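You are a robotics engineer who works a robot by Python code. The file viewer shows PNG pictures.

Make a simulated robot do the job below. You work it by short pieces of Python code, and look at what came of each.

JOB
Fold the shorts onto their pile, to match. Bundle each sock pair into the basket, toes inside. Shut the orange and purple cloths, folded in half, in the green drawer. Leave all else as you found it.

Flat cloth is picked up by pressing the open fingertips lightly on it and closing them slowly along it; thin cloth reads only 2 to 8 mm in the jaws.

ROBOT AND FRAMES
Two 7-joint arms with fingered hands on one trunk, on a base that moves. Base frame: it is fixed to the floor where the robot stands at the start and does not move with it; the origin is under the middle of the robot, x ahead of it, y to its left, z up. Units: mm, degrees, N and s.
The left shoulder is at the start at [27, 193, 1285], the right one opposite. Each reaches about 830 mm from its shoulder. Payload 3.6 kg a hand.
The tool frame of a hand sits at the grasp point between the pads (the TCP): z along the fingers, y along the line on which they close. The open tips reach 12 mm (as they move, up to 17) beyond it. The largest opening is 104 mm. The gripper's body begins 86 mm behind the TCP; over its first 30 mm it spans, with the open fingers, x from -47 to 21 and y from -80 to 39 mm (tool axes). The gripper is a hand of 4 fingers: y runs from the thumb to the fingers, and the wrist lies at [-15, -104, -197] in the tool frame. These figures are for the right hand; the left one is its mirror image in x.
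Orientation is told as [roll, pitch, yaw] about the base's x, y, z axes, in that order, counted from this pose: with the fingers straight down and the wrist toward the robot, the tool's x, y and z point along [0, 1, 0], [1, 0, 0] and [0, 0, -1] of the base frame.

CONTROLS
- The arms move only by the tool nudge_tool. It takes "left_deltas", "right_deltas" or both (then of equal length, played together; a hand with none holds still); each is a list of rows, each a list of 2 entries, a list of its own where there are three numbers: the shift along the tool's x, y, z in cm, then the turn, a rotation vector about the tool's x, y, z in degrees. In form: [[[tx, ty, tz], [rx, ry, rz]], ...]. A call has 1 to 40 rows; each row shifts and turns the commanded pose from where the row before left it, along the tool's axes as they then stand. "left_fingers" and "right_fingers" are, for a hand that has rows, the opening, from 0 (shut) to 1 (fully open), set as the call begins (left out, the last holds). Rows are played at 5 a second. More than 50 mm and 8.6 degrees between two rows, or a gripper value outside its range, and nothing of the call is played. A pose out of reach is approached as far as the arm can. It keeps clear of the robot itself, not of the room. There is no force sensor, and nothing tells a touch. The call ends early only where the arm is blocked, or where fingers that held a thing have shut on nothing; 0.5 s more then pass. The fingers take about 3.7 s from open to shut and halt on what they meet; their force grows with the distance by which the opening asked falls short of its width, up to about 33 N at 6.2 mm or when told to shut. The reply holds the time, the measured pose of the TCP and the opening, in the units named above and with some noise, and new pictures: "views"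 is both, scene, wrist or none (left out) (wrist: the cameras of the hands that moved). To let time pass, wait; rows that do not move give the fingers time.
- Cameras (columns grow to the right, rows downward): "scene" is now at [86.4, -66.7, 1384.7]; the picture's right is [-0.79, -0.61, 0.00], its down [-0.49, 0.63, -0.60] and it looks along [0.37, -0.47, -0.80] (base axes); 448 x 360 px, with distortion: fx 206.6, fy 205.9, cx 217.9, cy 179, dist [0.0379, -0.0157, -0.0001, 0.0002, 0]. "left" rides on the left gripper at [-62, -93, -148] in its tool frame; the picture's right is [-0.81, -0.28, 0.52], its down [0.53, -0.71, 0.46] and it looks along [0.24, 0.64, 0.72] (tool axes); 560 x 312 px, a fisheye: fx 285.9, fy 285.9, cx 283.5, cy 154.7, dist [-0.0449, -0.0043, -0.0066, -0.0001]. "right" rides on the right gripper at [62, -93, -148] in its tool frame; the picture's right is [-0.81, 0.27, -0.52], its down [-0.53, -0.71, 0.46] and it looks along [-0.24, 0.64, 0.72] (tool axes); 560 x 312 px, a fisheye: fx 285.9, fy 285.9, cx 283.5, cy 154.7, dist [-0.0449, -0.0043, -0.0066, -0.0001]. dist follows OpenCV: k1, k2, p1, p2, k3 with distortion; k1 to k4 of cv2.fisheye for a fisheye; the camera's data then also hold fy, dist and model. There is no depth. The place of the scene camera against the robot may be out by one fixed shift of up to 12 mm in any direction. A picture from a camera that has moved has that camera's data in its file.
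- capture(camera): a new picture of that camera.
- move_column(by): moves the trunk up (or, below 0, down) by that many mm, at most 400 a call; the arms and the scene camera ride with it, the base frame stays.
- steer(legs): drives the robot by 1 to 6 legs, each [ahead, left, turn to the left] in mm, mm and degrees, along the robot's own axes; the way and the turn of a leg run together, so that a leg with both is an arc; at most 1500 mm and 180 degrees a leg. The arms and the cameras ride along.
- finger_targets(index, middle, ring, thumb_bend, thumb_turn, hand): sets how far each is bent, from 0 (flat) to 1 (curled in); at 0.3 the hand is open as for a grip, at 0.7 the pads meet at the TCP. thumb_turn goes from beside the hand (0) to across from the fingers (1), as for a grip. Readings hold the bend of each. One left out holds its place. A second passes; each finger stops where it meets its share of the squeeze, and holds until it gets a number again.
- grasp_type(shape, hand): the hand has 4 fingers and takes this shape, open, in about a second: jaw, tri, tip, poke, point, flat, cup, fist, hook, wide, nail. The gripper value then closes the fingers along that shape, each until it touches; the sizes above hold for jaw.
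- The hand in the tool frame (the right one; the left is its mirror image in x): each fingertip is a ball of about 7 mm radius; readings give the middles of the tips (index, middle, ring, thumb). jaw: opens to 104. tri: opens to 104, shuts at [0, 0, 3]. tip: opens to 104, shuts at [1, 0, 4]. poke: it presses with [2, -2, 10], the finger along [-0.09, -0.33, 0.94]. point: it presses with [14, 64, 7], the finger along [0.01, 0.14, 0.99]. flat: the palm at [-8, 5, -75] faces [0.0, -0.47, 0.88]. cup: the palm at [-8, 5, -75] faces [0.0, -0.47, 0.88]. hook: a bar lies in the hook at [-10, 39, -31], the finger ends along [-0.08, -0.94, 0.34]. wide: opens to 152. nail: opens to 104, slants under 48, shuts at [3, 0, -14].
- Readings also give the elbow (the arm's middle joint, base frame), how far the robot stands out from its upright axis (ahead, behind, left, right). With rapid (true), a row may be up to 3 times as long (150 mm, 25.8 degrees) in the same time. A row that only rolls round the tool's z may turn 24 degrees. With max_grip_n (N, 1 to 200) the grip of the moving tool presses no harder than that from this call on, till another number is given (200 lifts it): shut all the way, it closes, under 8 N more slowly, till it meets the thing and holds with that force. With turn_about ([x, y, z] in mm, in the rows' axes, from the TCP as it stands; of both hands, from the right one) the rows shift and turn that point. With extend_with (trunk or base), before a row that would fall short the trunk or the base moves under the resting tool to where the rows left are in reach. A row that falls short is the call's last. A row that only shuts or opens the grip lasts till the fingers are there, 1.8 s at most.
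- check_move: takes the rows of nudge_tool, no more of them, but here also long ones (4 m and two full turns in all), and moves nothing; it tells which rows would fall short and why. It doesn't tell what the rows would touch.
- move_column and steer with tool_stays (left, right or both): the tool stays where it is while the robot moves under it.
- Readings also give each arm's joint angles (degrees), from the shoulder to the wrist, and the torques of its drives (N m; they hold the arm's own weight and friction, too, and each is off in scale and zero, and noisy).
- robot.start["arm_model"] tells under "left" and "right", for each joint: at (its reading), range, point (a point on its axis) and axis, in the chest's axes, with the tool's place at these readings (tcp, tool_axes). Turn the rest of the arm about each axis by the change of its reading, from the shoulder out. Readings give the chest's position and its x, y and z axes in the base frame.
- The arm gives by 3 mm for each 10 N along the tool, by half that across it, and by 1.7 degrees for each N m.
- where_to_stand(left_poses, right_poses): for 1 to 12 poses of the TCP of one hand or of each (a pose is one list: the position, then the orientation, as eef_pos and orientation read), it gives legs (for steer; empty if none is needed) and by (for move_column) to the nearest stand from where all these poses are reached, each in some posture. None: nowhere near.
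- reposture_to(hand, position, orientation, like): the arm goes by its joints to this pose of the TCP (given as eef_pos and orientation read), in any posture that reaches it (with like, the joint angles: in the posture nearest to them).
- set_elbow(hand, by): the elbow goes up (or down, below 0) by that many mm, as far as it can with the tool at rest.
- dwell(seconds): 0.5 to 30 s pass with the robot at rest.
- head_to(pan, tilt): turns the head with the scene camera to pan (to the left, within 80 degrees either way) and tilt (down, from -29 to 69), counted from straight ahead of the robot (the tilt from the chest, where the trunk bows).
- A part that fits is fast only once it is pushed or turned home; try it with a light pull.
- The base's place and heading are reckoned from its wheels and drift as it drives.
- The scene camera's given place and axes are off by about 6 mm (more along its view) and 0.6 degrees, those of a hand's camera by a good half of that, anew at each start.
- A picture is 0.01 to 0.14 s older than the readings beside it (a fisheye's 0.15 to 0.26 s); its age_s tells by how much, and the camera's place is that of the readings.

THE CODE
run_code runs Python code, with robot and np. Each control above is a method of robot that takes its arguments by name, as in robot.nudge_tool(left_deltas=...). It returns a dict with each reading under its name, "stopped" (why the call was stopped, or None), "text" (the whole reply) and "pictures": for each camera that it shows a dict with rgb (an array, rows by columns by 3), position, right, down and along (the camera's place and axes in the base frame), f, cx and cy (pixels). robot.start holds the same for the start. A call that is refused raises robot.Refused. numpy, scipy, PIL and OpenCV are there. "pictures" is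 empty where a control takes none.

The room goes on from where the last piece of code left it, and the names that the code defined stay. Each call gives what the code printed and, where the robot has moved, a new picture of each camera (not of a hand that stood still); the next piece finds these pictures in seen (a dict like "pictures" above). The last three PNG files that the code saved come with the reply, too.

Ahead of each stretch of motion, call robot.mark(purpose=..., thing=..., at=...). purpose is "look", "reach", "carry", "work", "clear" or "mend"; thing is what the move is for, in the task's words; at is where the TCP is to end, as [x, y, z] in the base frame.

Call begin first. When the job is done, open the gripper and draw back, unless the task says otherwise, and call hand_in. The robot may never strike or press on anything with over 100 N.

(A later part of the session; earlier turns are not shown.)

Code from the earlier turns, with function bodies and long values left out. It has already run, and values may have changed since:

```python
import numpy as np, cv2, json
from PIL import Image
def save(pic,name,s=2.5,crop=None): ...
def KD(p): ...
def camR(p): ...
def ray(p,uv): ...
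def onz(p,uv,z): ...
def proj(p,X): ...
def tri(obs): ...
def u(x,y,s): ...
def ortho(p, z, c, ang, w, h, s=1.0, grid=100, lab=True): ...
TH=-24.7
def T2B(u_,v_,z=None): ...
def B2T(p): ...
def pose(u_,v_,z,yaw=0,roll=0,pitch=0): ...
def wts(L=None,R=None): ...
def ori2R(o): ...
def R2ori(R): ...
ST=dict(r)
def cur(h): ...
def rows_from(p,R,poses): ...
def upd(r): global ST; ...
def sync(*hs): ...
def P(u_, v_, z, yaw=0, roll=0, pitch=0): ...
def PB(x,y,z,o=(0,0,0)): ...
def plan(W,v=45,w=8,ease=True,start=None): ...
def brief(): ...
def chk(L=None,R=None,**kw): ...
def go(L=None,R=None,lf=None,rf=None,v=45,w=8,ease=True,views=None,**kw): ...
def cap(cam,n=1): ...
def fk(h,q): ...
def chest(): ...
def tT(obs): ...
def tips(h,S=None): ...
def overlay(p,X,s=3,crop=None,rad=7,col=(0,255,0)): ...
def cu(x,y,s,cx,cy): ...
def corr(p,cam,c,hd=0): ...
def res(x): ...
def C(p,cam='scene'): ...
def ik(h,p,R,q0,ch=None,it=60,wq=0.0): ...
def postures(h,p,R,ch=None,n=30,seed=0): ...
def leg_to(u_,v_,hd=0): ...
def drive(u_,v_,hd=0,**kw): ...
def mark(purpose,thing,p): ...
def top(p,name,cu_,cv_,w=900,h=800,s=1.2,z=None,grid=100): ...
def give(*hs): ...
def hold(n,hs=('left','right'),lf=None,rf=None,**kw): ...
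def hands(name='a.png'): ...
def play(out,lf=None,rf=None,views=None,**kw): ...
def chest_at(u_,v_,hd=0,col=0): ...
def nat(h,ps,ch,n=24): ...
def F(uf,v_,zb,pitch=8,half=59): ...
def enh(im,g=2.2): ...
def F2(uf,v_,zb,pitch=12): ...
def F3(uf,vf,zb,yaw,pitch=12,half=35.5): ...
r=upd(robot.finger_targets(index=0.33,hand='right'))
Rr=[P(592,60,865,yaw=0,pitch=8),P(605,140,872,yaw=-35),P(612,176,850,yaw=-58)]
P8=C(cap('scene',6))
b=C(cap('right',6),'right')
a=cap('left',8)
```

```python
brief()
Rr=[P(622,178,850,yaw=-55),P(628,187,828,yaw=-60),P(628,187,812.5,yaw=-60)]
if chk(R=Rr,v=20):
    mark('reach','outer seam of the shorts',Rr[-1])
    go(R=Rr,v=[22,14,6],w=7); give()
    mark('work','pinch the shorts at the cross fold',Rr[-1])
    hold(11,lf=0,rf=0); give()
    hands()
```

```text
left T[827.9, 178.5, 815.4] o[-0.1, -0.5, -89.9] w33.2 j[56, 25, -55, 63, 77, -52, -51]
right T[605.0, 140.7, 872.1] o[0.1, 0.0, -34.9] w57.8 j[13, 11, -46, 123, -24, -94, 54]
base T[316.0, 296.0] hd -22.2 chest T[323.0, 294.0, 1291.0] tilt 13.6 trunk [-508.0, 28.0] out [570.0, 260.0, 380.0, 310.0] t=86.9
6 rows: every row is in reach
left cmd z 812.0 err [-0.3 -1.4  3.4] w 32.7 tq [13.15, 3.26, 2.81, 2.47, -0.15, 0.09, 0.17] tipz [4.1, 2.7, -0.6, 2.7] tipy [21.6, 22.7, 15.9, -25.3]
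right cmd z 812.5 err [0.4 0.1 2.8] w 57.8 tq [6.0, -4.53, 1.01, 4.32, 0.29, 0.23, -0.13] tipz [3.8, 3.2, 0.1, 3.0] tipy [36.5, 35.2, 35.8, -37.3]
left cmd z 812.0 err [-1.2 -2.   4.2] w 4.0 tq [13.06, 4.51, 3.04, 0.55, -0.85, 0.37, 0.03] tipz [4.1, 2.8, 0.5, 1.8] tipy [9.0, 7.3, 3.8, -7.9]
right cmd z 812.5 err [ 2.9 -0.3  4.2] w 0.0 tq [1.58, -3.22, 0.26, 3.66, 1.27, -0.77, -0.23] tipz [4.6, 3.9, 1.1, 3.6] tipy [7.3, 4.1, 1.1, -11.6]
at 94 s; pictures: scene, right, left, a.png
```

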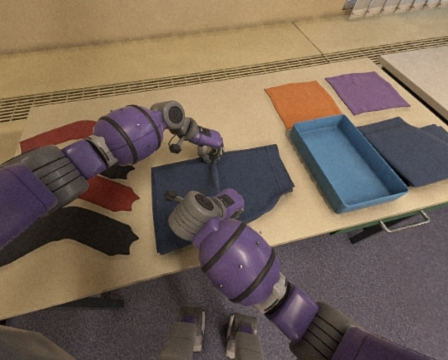

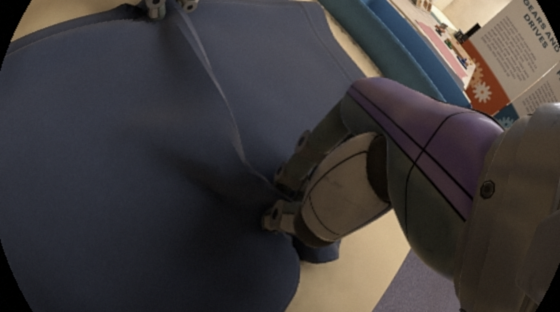

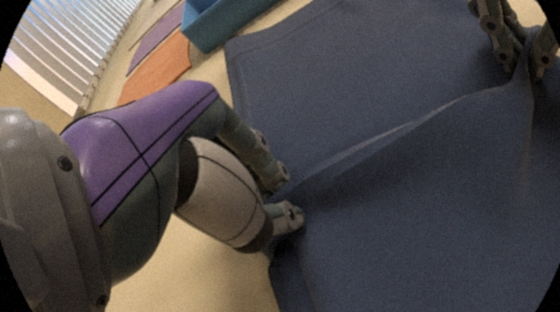

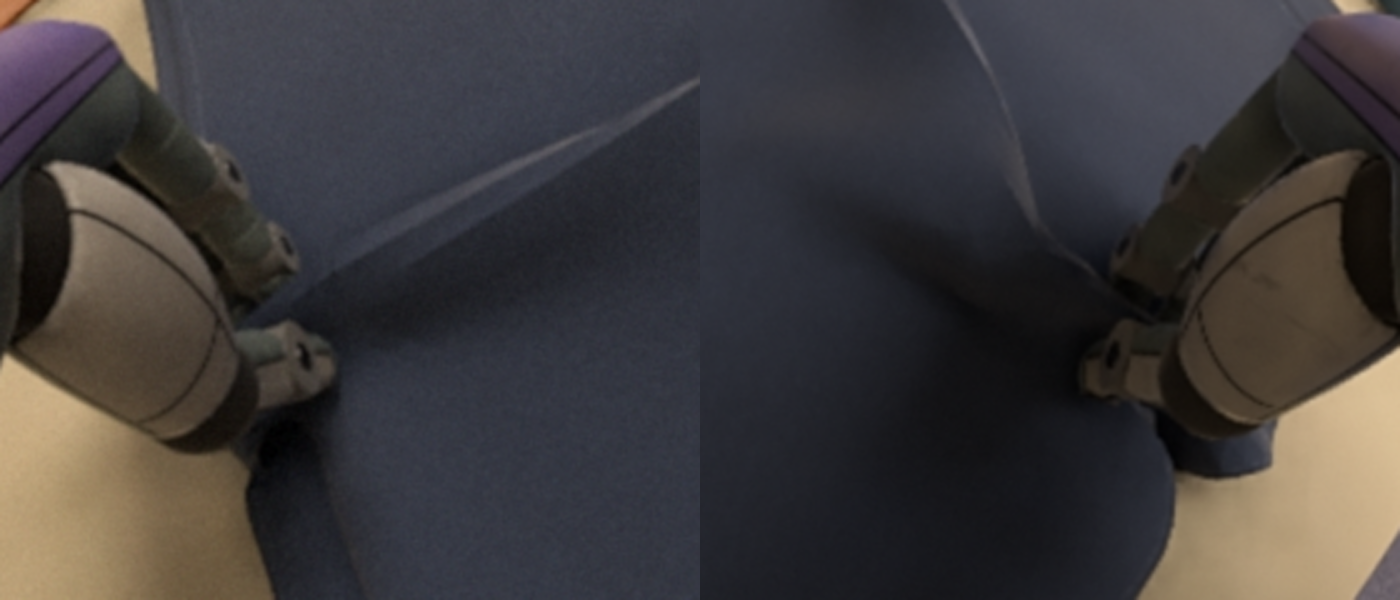

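```python
L=[P(828,180,830,yaw=-90),P(828,180,885,yaw=-88)];Rr=[P(628,187,830,yaw=-60),P(628,183,885,yaw=-58)]
if chk(L,Rr,v=16):
    mark('carry','the shorts',L[-1])
    go(L,Rr,v=[9,16]); give()
P8=C(cap('scene',6)); save(enh(P8['rgb'],1.6),'c.png',6,crop=(120,110,320,280))
hands()
```

```text
6 rows: every row is in reach
left cmd z 885.0 err [-1.4 -0.2 -0.9] w 0.0 tq [18.71, 3.41, 6.76, 2.76, -0.26, 0.84, 0.07] tipz [4.4, 4.5, 1.9, 2.5] tipy [7.6, 6.4, 2.2, -8.8]
right cmd z 885.0 err [ 0.4 -0.3 -0.4] w 0.0 tq [8.16, -4.97, 1.04, 6.44, -0.74, -0.48, -0.19] tipz [4.6, 3.9, 1.1, 3.6] tipy [7.3, 4.1, 1.1, -11.6]
at 96 s; pictures: scene, right, left, c.png, a.png
```

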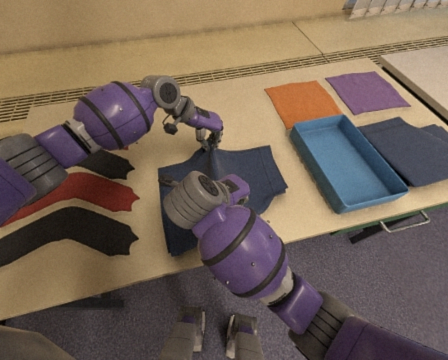

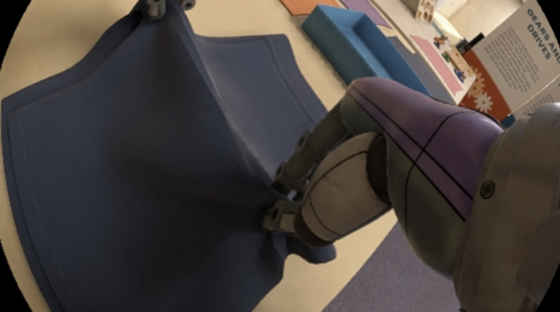

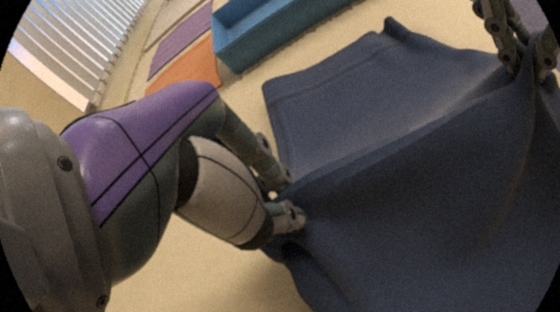

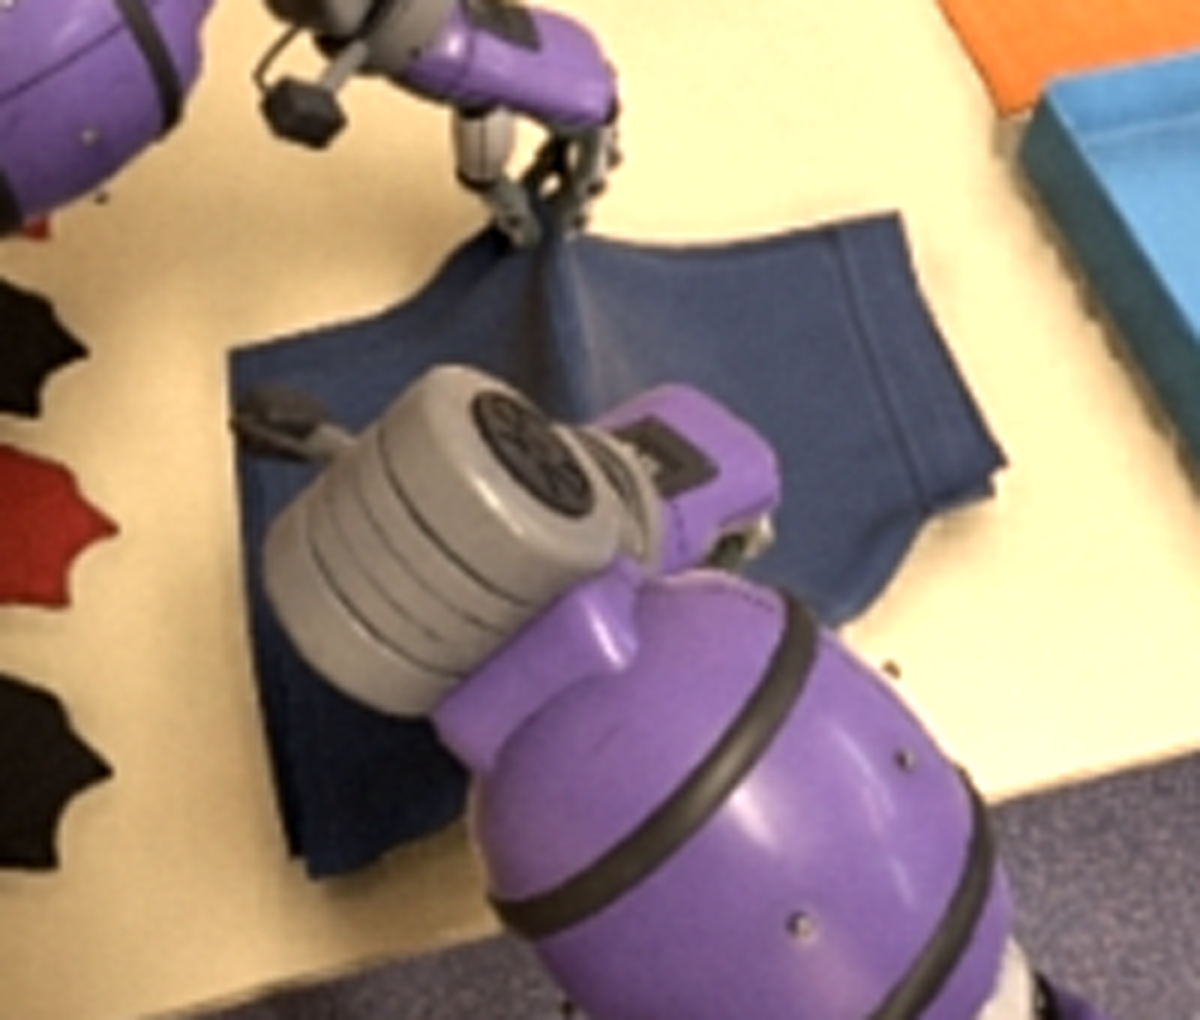

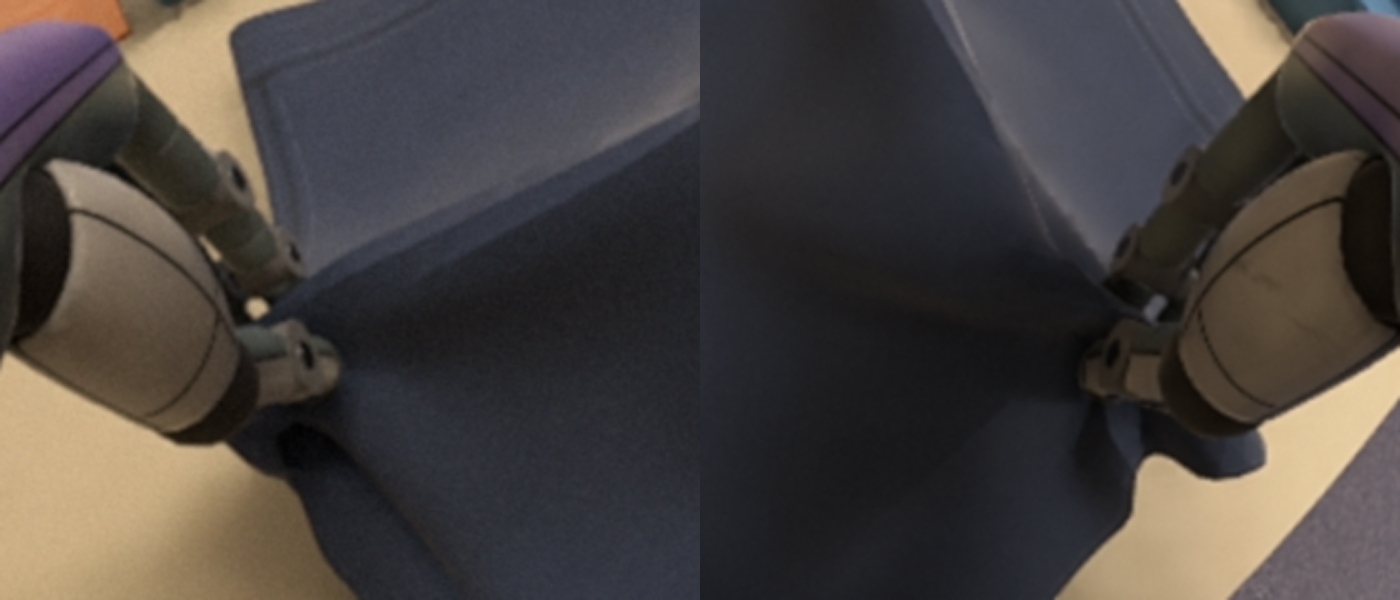

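```python
def pair(m,phi,z,pitch,off=28,d=200):
    e=np.array([np.cos(np.radians(phi)),np.sin(np.radians(phi))])*d/2
    return P(m[0]+e[0],m[1]+e[1],z,yaw=phi-90,pitch=pitch),P(m[0]-e[0],m[1]-e[1],z,yaw=phi-90+off,pitch=pitch)
W=[pair((765,165),14,990,-8,31),pair((805,130),38,1090,-20,28),pair((838,86),68,1150,-32,22)]
L=[w[0] for w in W];Rr=[w[1] for w in W]
if chk(L,Rr,v=30,w=6):
    mark('carry','the shorts',L[-1])
    go(L,Rr,v=28,w=6); brief()
P8=C(cap('scene',6)); save(enh(P8['rgb'],1.4),'c.png',2.8)
save(enh(cap('left',4)['rgb'],1.5),'a.png',2);save(enh(cap('right',4)['rgb'],1.5),'b.png',2)
```

```text
15 rows: every row is in reach
left T[876.0, 178.0, 1150.0] o[-0.3, -31.9, -21.8] w0.0 j[61, 30, -43, 119, 5, -83, 50]
right T[800.3, -4.9, 1149.5] o[0.1, -32.1, 0.1] w0.0 j[49, 24, -20, 117, 28, -69, 14]
base T[317.0, 296.0] hd -22.2 chest T[323.0, 294.0, 1291.0] tilt 13.6 trunk [-508.0, 28.0] out [590.0, 260.0, 410.0, 380.0] t=99.9
at 101 s; pictures: scene, right, left, c.png, a.png, b.png
```

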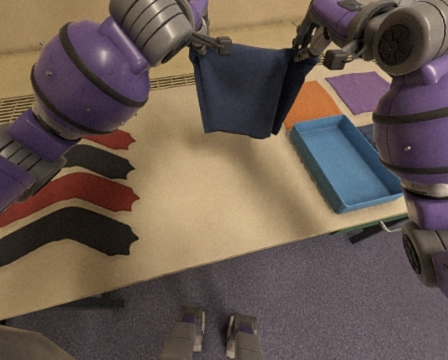

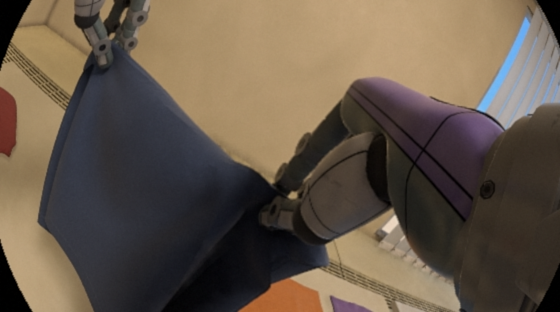

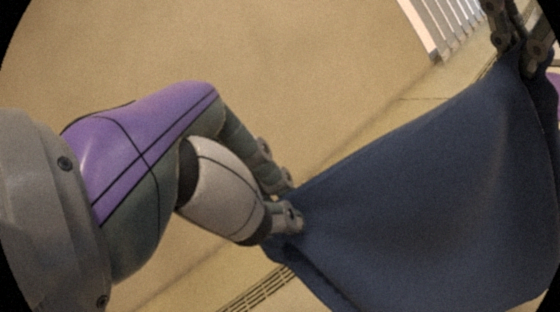

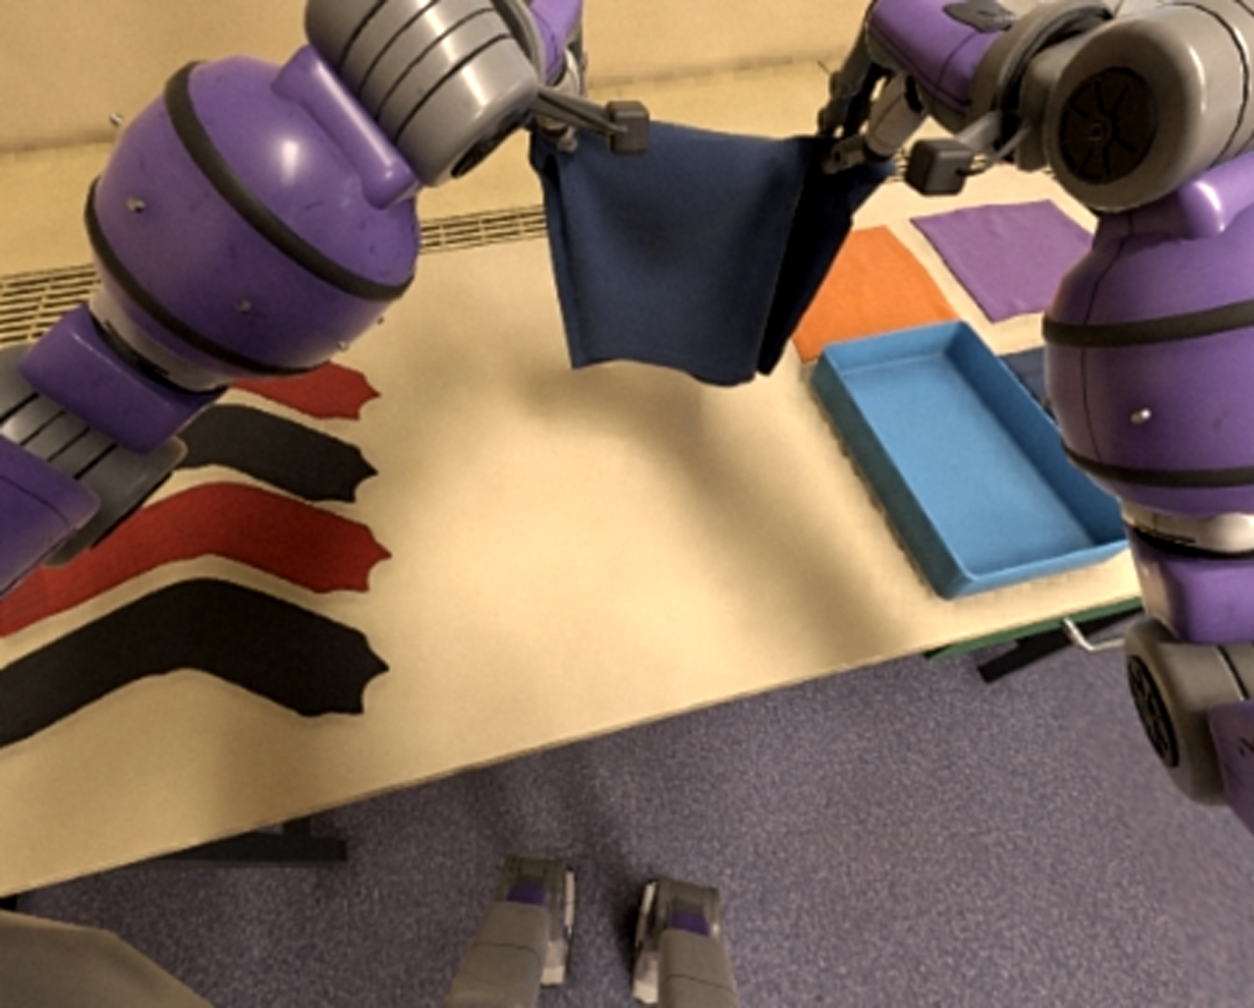

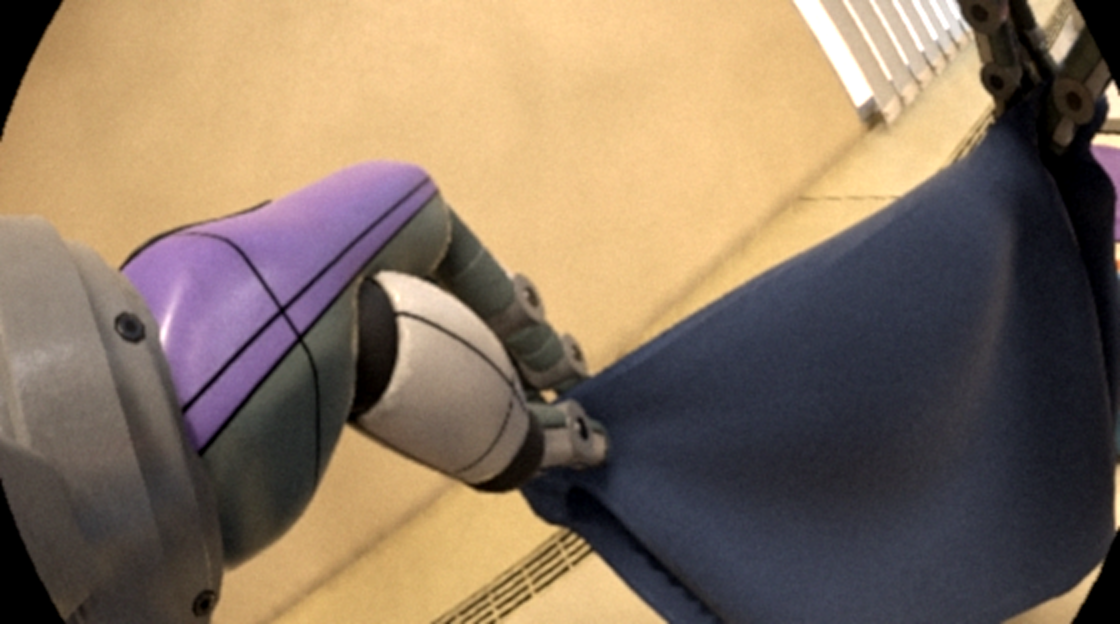

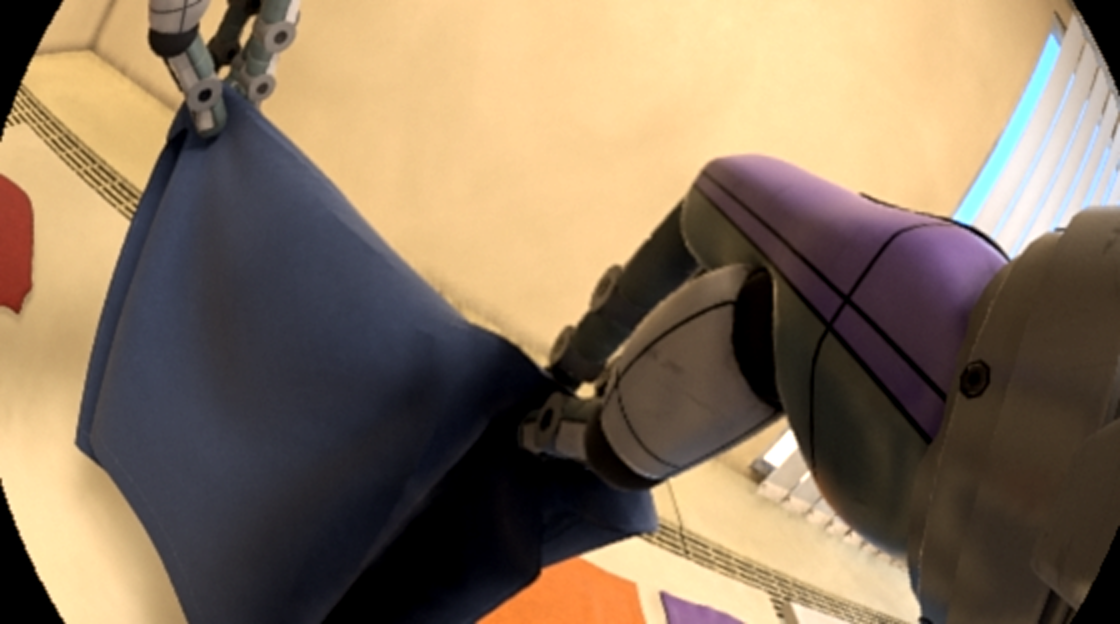

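```python
mark('carry','the shorts',P(815,-505,1150))
drive(250,-505,0)
upd(robot.head_to(pan=0,tilt=52))
P8=C(cap('scene',6)); save(enh(P8['rgb'],1.4),'c.png',2.8)
Image.fromarray(enh(ortho(P8,815,T2B(720,-500),TH,600,500,2,50),1.4)).save('b.png')
```

```text
stopped None
left T[810.3, -395.0, 1149.6] o[-0.2, -31.9, 1.4] w0.0 j[61, 30, -43, 119, 5, -83, 50]
right T[814.1, -593.7, 1149.5] o[0.1, -32.2, 23.2] w0.0 j[49, 24, -20, 117, 27, -69, 14]
base T[250.0, -508.0] hd 1.1 chest T[257.0, -507.0, 1291.0] tilt 13.6 trunk [-508.0, 28.0] out [590.0, 260.0, 410.0, 380.0] t=108.7
at 110 s; pictures: scene, right, left, c.png, b.png
```

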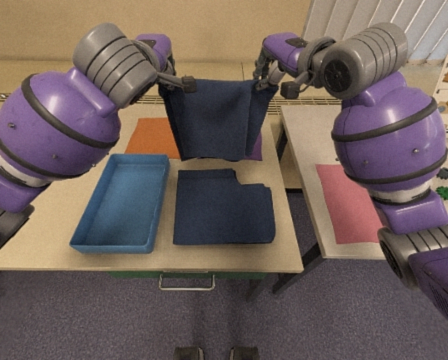

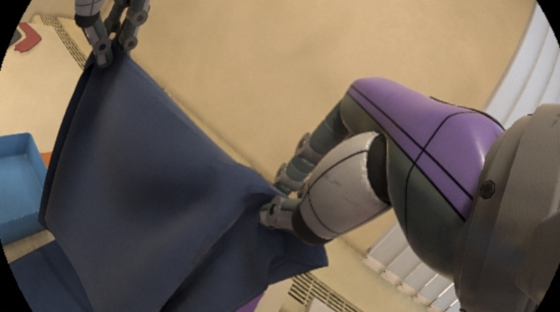

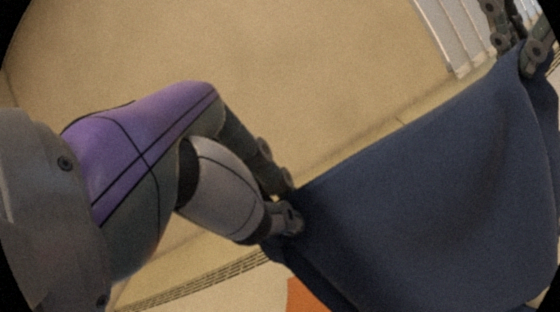

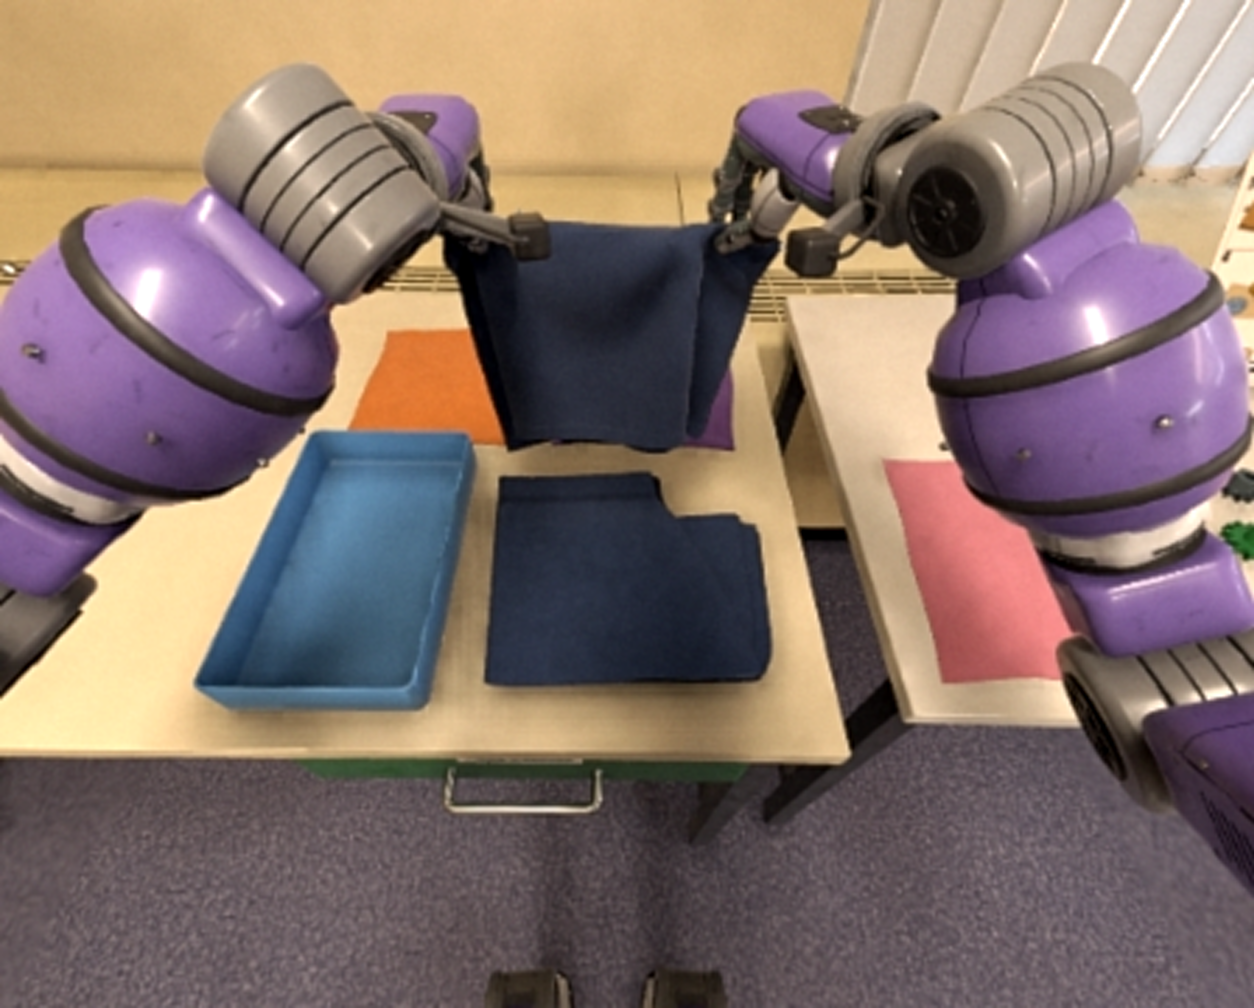

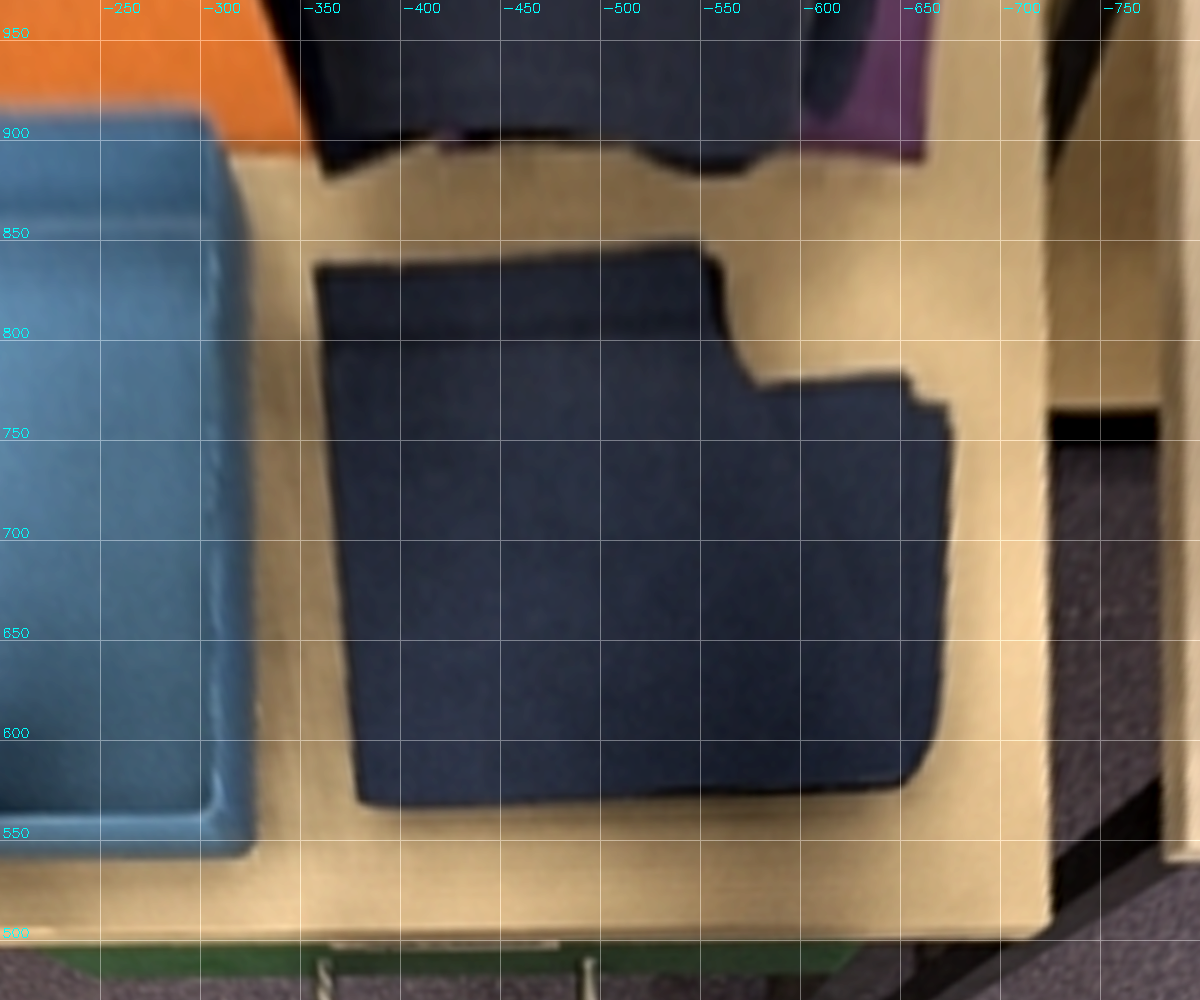

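```python
L=[P(856,-404,1098,yaw=0,pitch=-35,roll=5)];Rr=[P(862,-613,1098,yaw=28,pitch=-35,roll=-18)]
if chk(L,Rr,v=16,w=4):
    mark('carry','the shorts',L[-1])
    go(L,Rr,v=16,w=4); give()
P8=C(cap('scene',6)); save(enh(P8['rgb'],2),'c.png',6,crop=(130,60,320,260))
save(enh(cap('left',4)['rgb'],1.5),'a.png',2);save(enh(cap('right',4)['rgb'],1.5),'b.png',2)
```

```text
6 rows: every row is in reach
left cmd z 1098.0 err [-0.9 -4.1 -0.5] w 0.0 tq [15.75, 6.76, 7.33, 2.2, -2.08, -0.54, -0.09] tipz [4.9, 6.6, 1.6, 3.6] tipy [6.9, 5.9, 0.9, -10.0]
right cmd z 1098.0 err [-1.2  2.9 -0.4] w 0.0 tq [19.42, 5.75, 6.63, 4.15, -2.88, 0.36, -0.33] tipz [6.2, 5.2, -0.4, 3.0] tipy [7.9, 3.4, -1.4, -8.8]
at 112 s; pictures: scene, right, left, c.png, a.png, b.png
```

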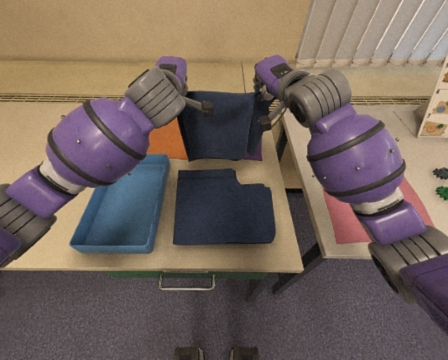

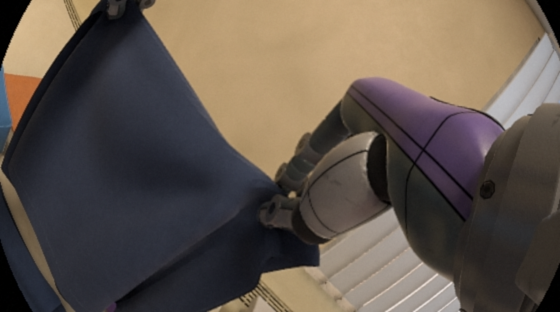

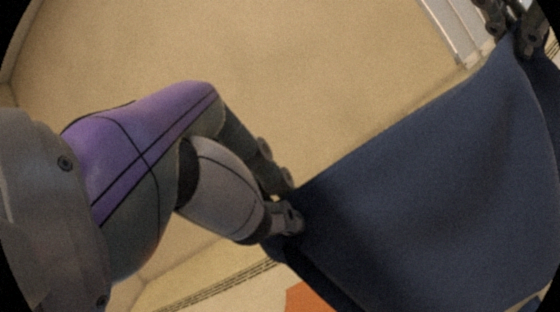

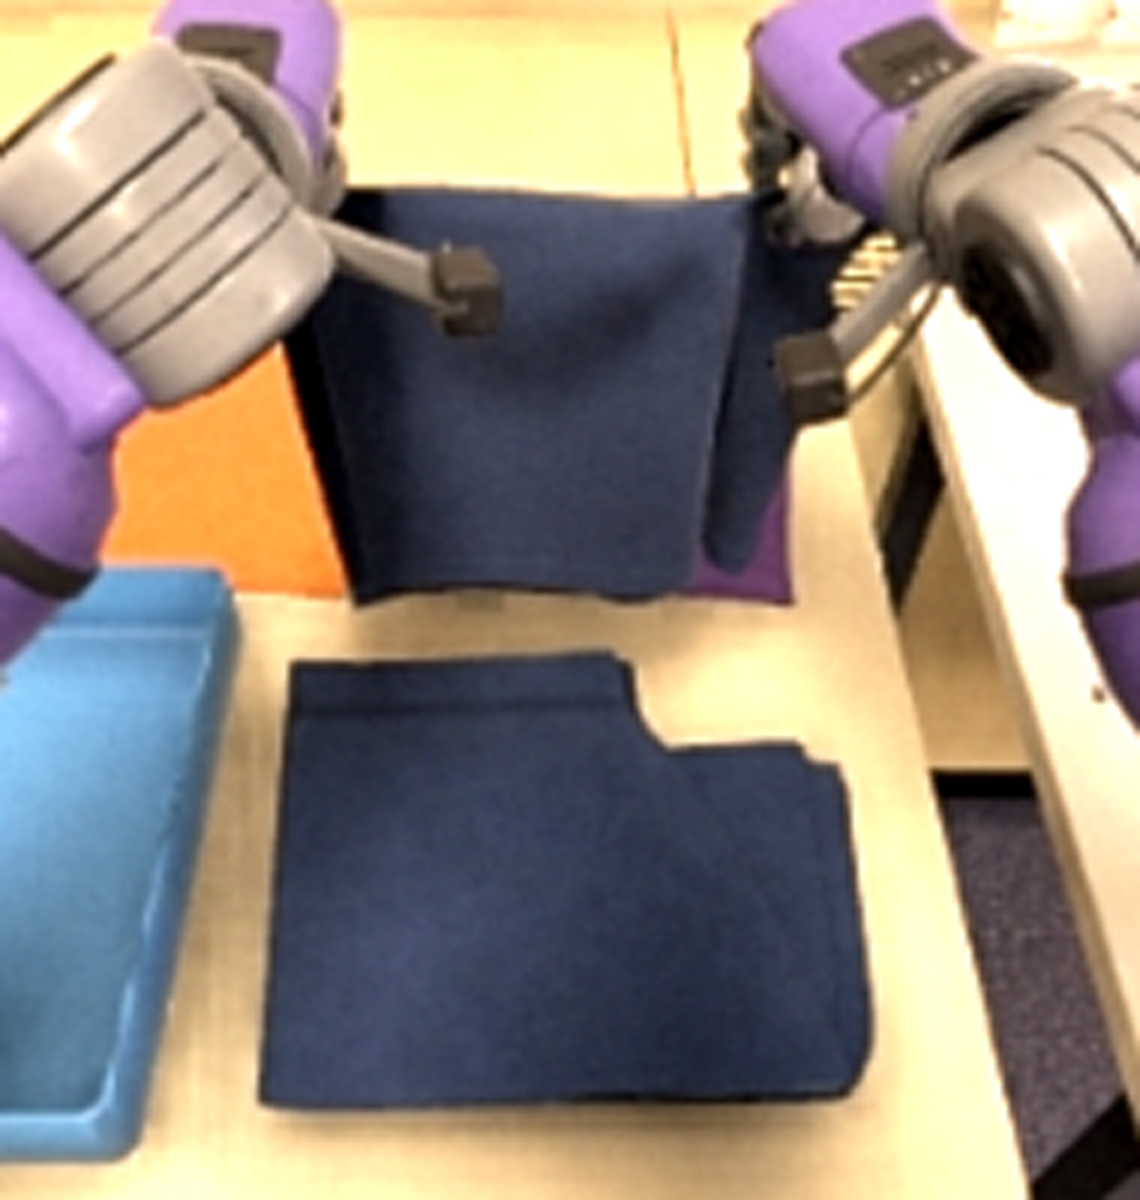

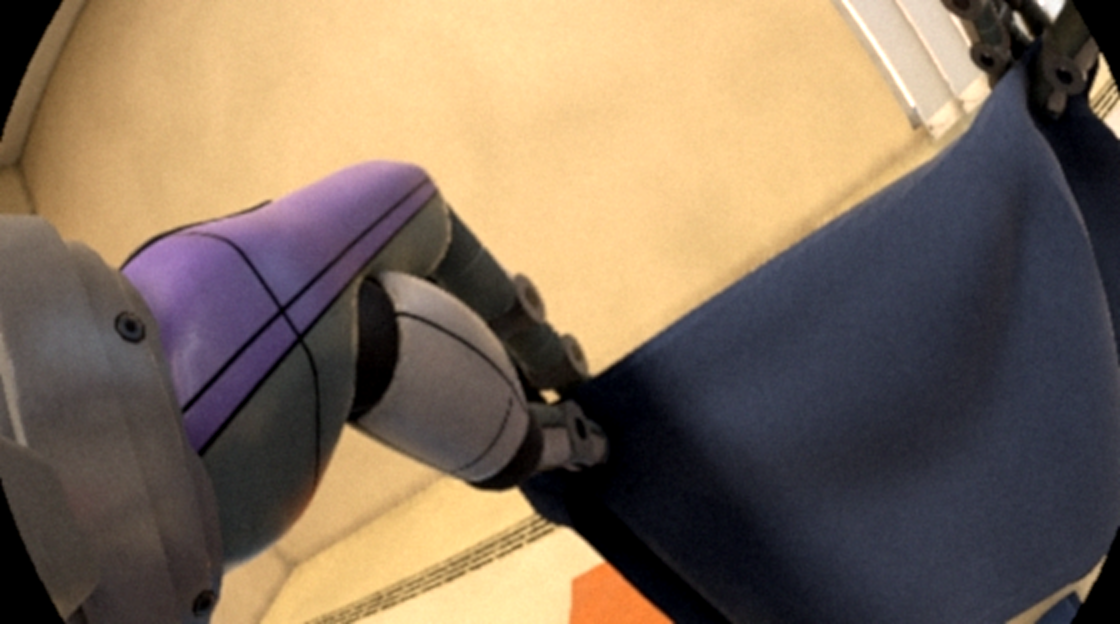

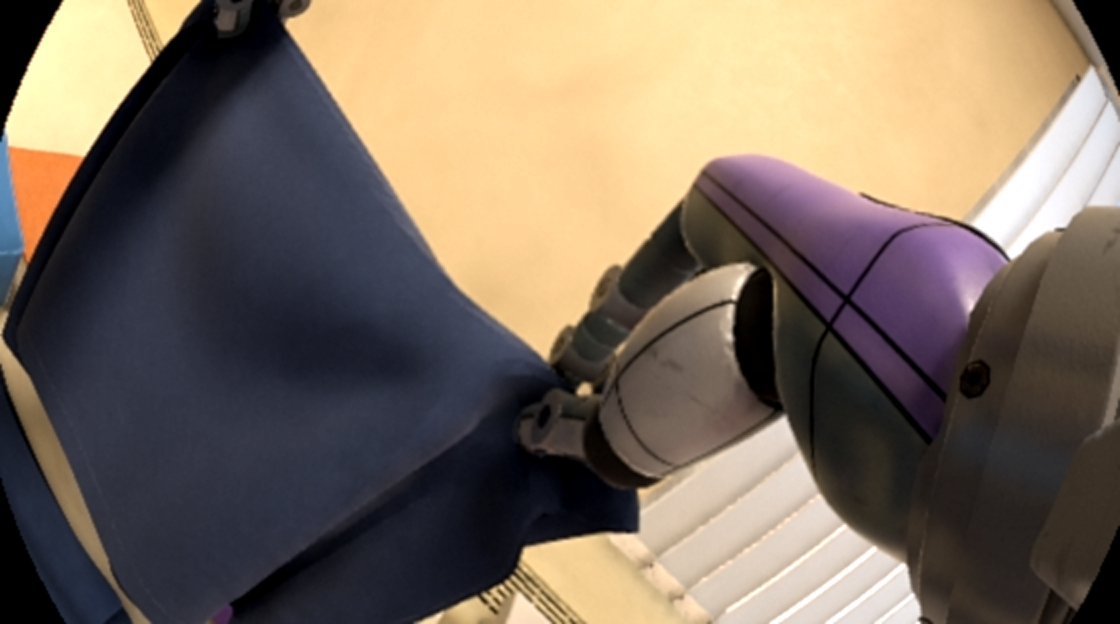

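```python
L=[P(822,-405,1072,yaw=0,pitch=-35,roll=3),P(720,-409,962,yaw=0,pitch=-36,roll=0)]
Rr=[P(829,-607,1072,yaw=27,pitch=-35,roll=-16),P(727,-610,962,yaw=26,pitch=-36,roll=-12)]
if chk(L+[P(592,-413,838,pitch=-38)],Rr+[P(599,-613,838,yaw=25,pitch=-38,roll=-5)],v=20,w=4):
    mark('carry','the shorts',P(592,-413,838))
    go(L,Rr,v=18,w=4); give()
P8=C(cap('scene',6)); save(enh(P8['rgb'],2),'c.png',6,crop=(130,80,320,280))
save(enh(cap('left',4)['rgb'],1.5),'a.png',2);save(enh(cap('right',4)['rgb'],1.5),'b.png',2)
```

```text
20 rows: every row is in reach
left cmd z 962.0 err [-0.5 -1.1  0. ] w 0.0 tq [10.21, 3.55, 4.33, 5.35, -1.1, -0.16, 0.06] tipz [4.9, 6.6, 1.6, 3.6] tipy [6.9, 5.9, 0.9, -10.0]
right cmd z 962.0 err [-0.2  0.4 -0.4] w 0.0 tq [9.84, 3.32, 3.57, 6.87, -0.88, 0.56, -0.14] tipz [6.2, 5.3, -0.4, 3.0] tipy [7.9, 1.8, -1.4, -8.8]
at 117 s; pictures: scene, right, left, c.png, a.png, b.png
```

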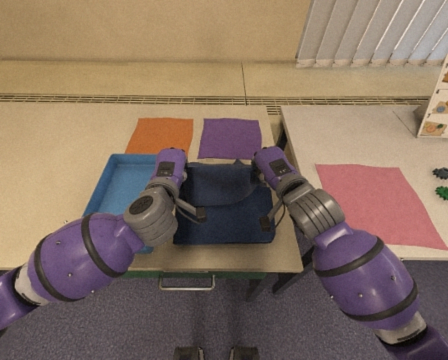

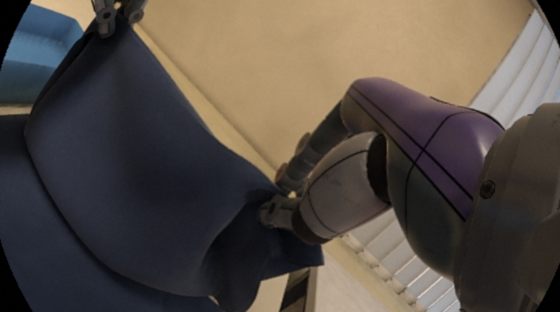

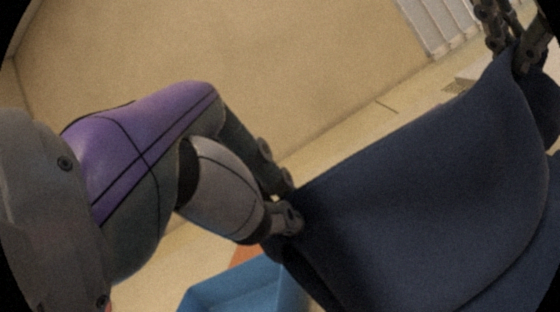

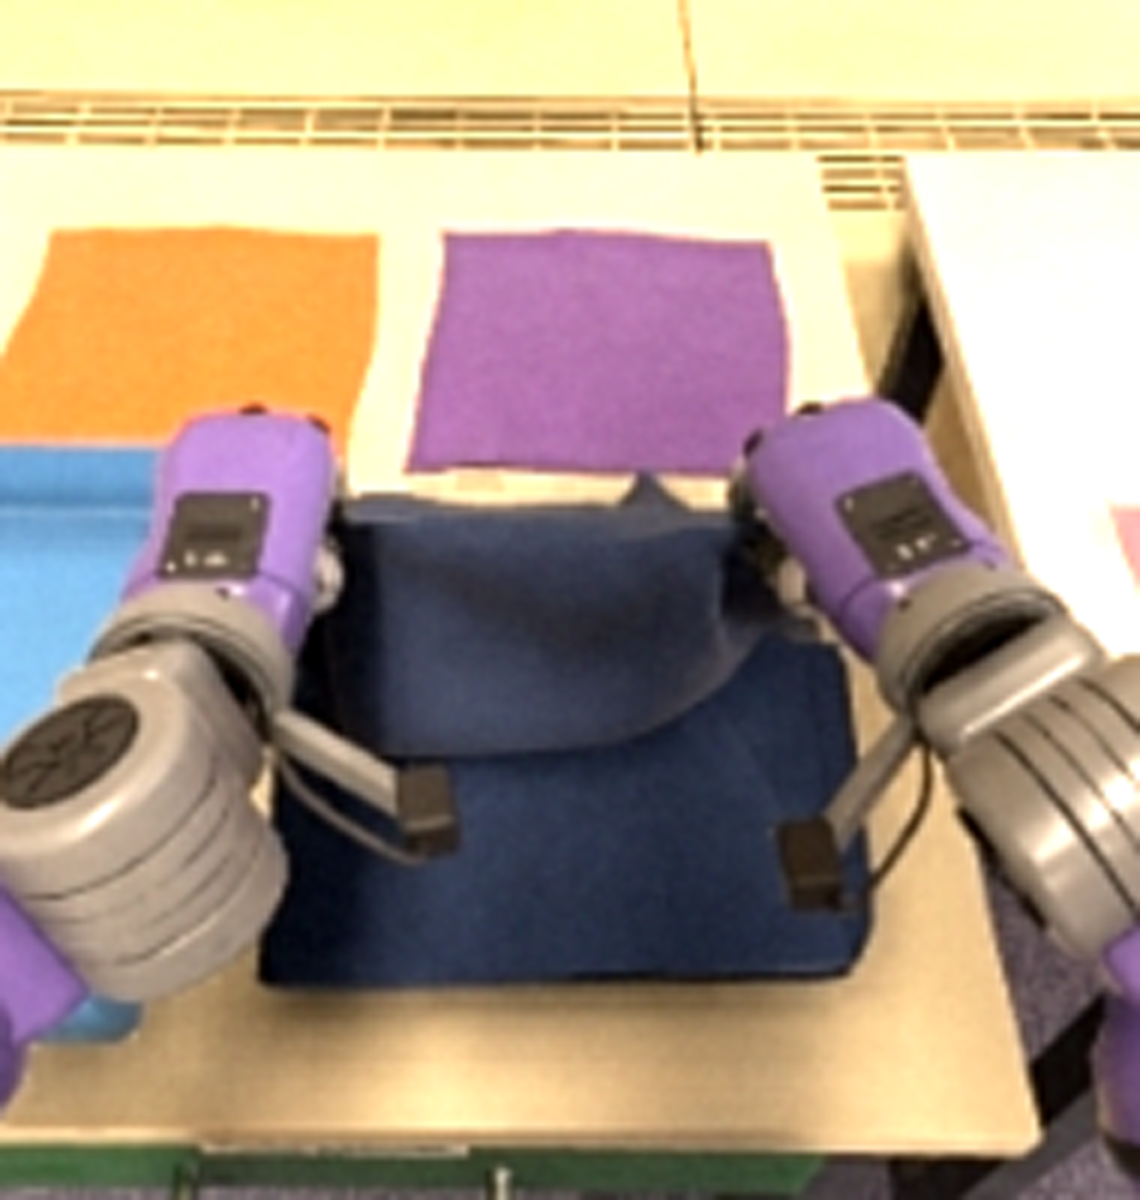

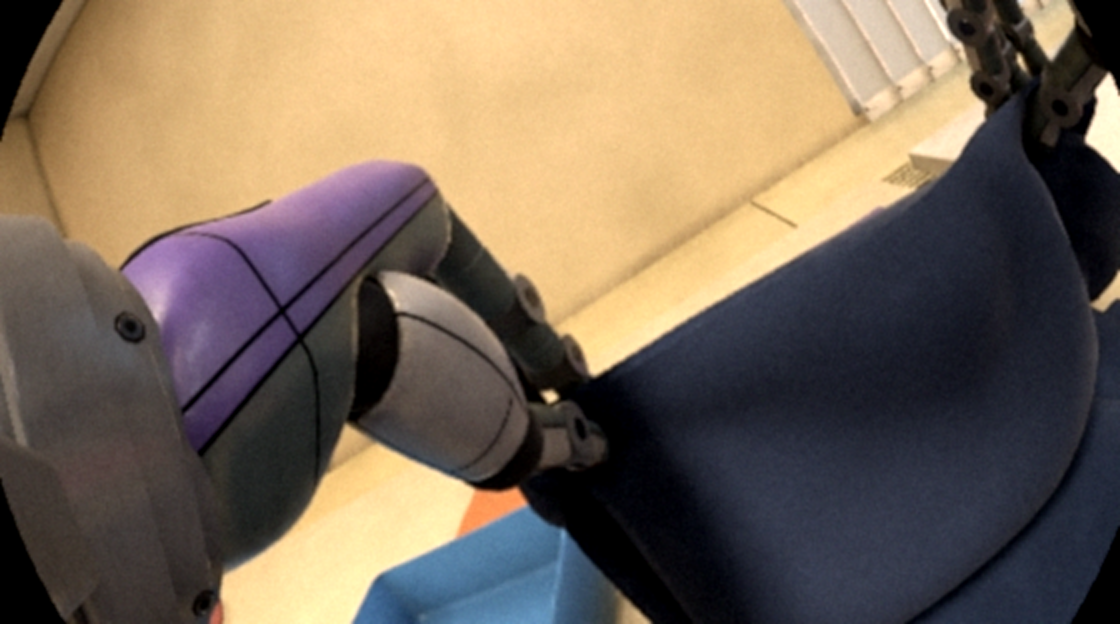

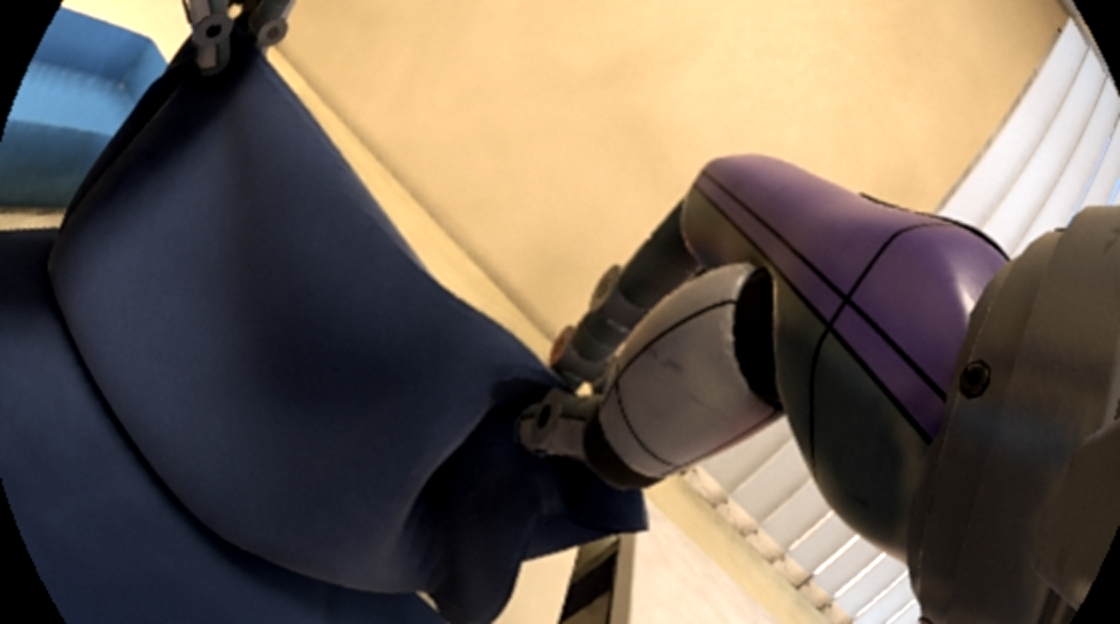

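```python
L=[P(650,-411,905,pitch=-38),P(594,-413,846,pitch=-38)]
Rr=[P(657,-612,905,yaw=25,pitch=-38,roll=-8),P(601,-613,846,yaw=22,pitch=-38,roll=-4)]
if chk(L,Rr,v=20,w=4):
    mark('carry','the shorts',L[-1])
    go(L,Rr,v=16,w=4); give()
P8=C(cap('scene',8)); Image.fromarray(enh(ortho(P8,820,T2B(720,-520),TH,450,420,2.6,50),2)).save('c.png')
save(enh(cap('left',4)['rgb'],1.7),'a.png',2);save(enh(cap('right',4)['rgb'],1.7),'b.png',2)
```

```text
10 rows: every row is in reach
left cmd z 846.0 err [ 1.6 -1.1  6.3] w 0.0 tq [-3.57, 6.43, -2.06, -1.89, 2.12, -0.36, -0.14] tipz [5.5, 6.6, 1.6, 3.6] tipy [8.8, 5.9, 0.9, -10.0]
right cmd z 846.0 err [0.5 1.2 4. ] w 0.0 tq [-6.85, 2.77, 1.13, 2.78, -0.17, -0.93, -0.16] tipz [6.2, 5.5, -0.4, 3.0] tipy [7.9, 3.4, -1.4, -8.8]
at 120 s; pictures: scene, right, left, c.png, a.png, b.png
```

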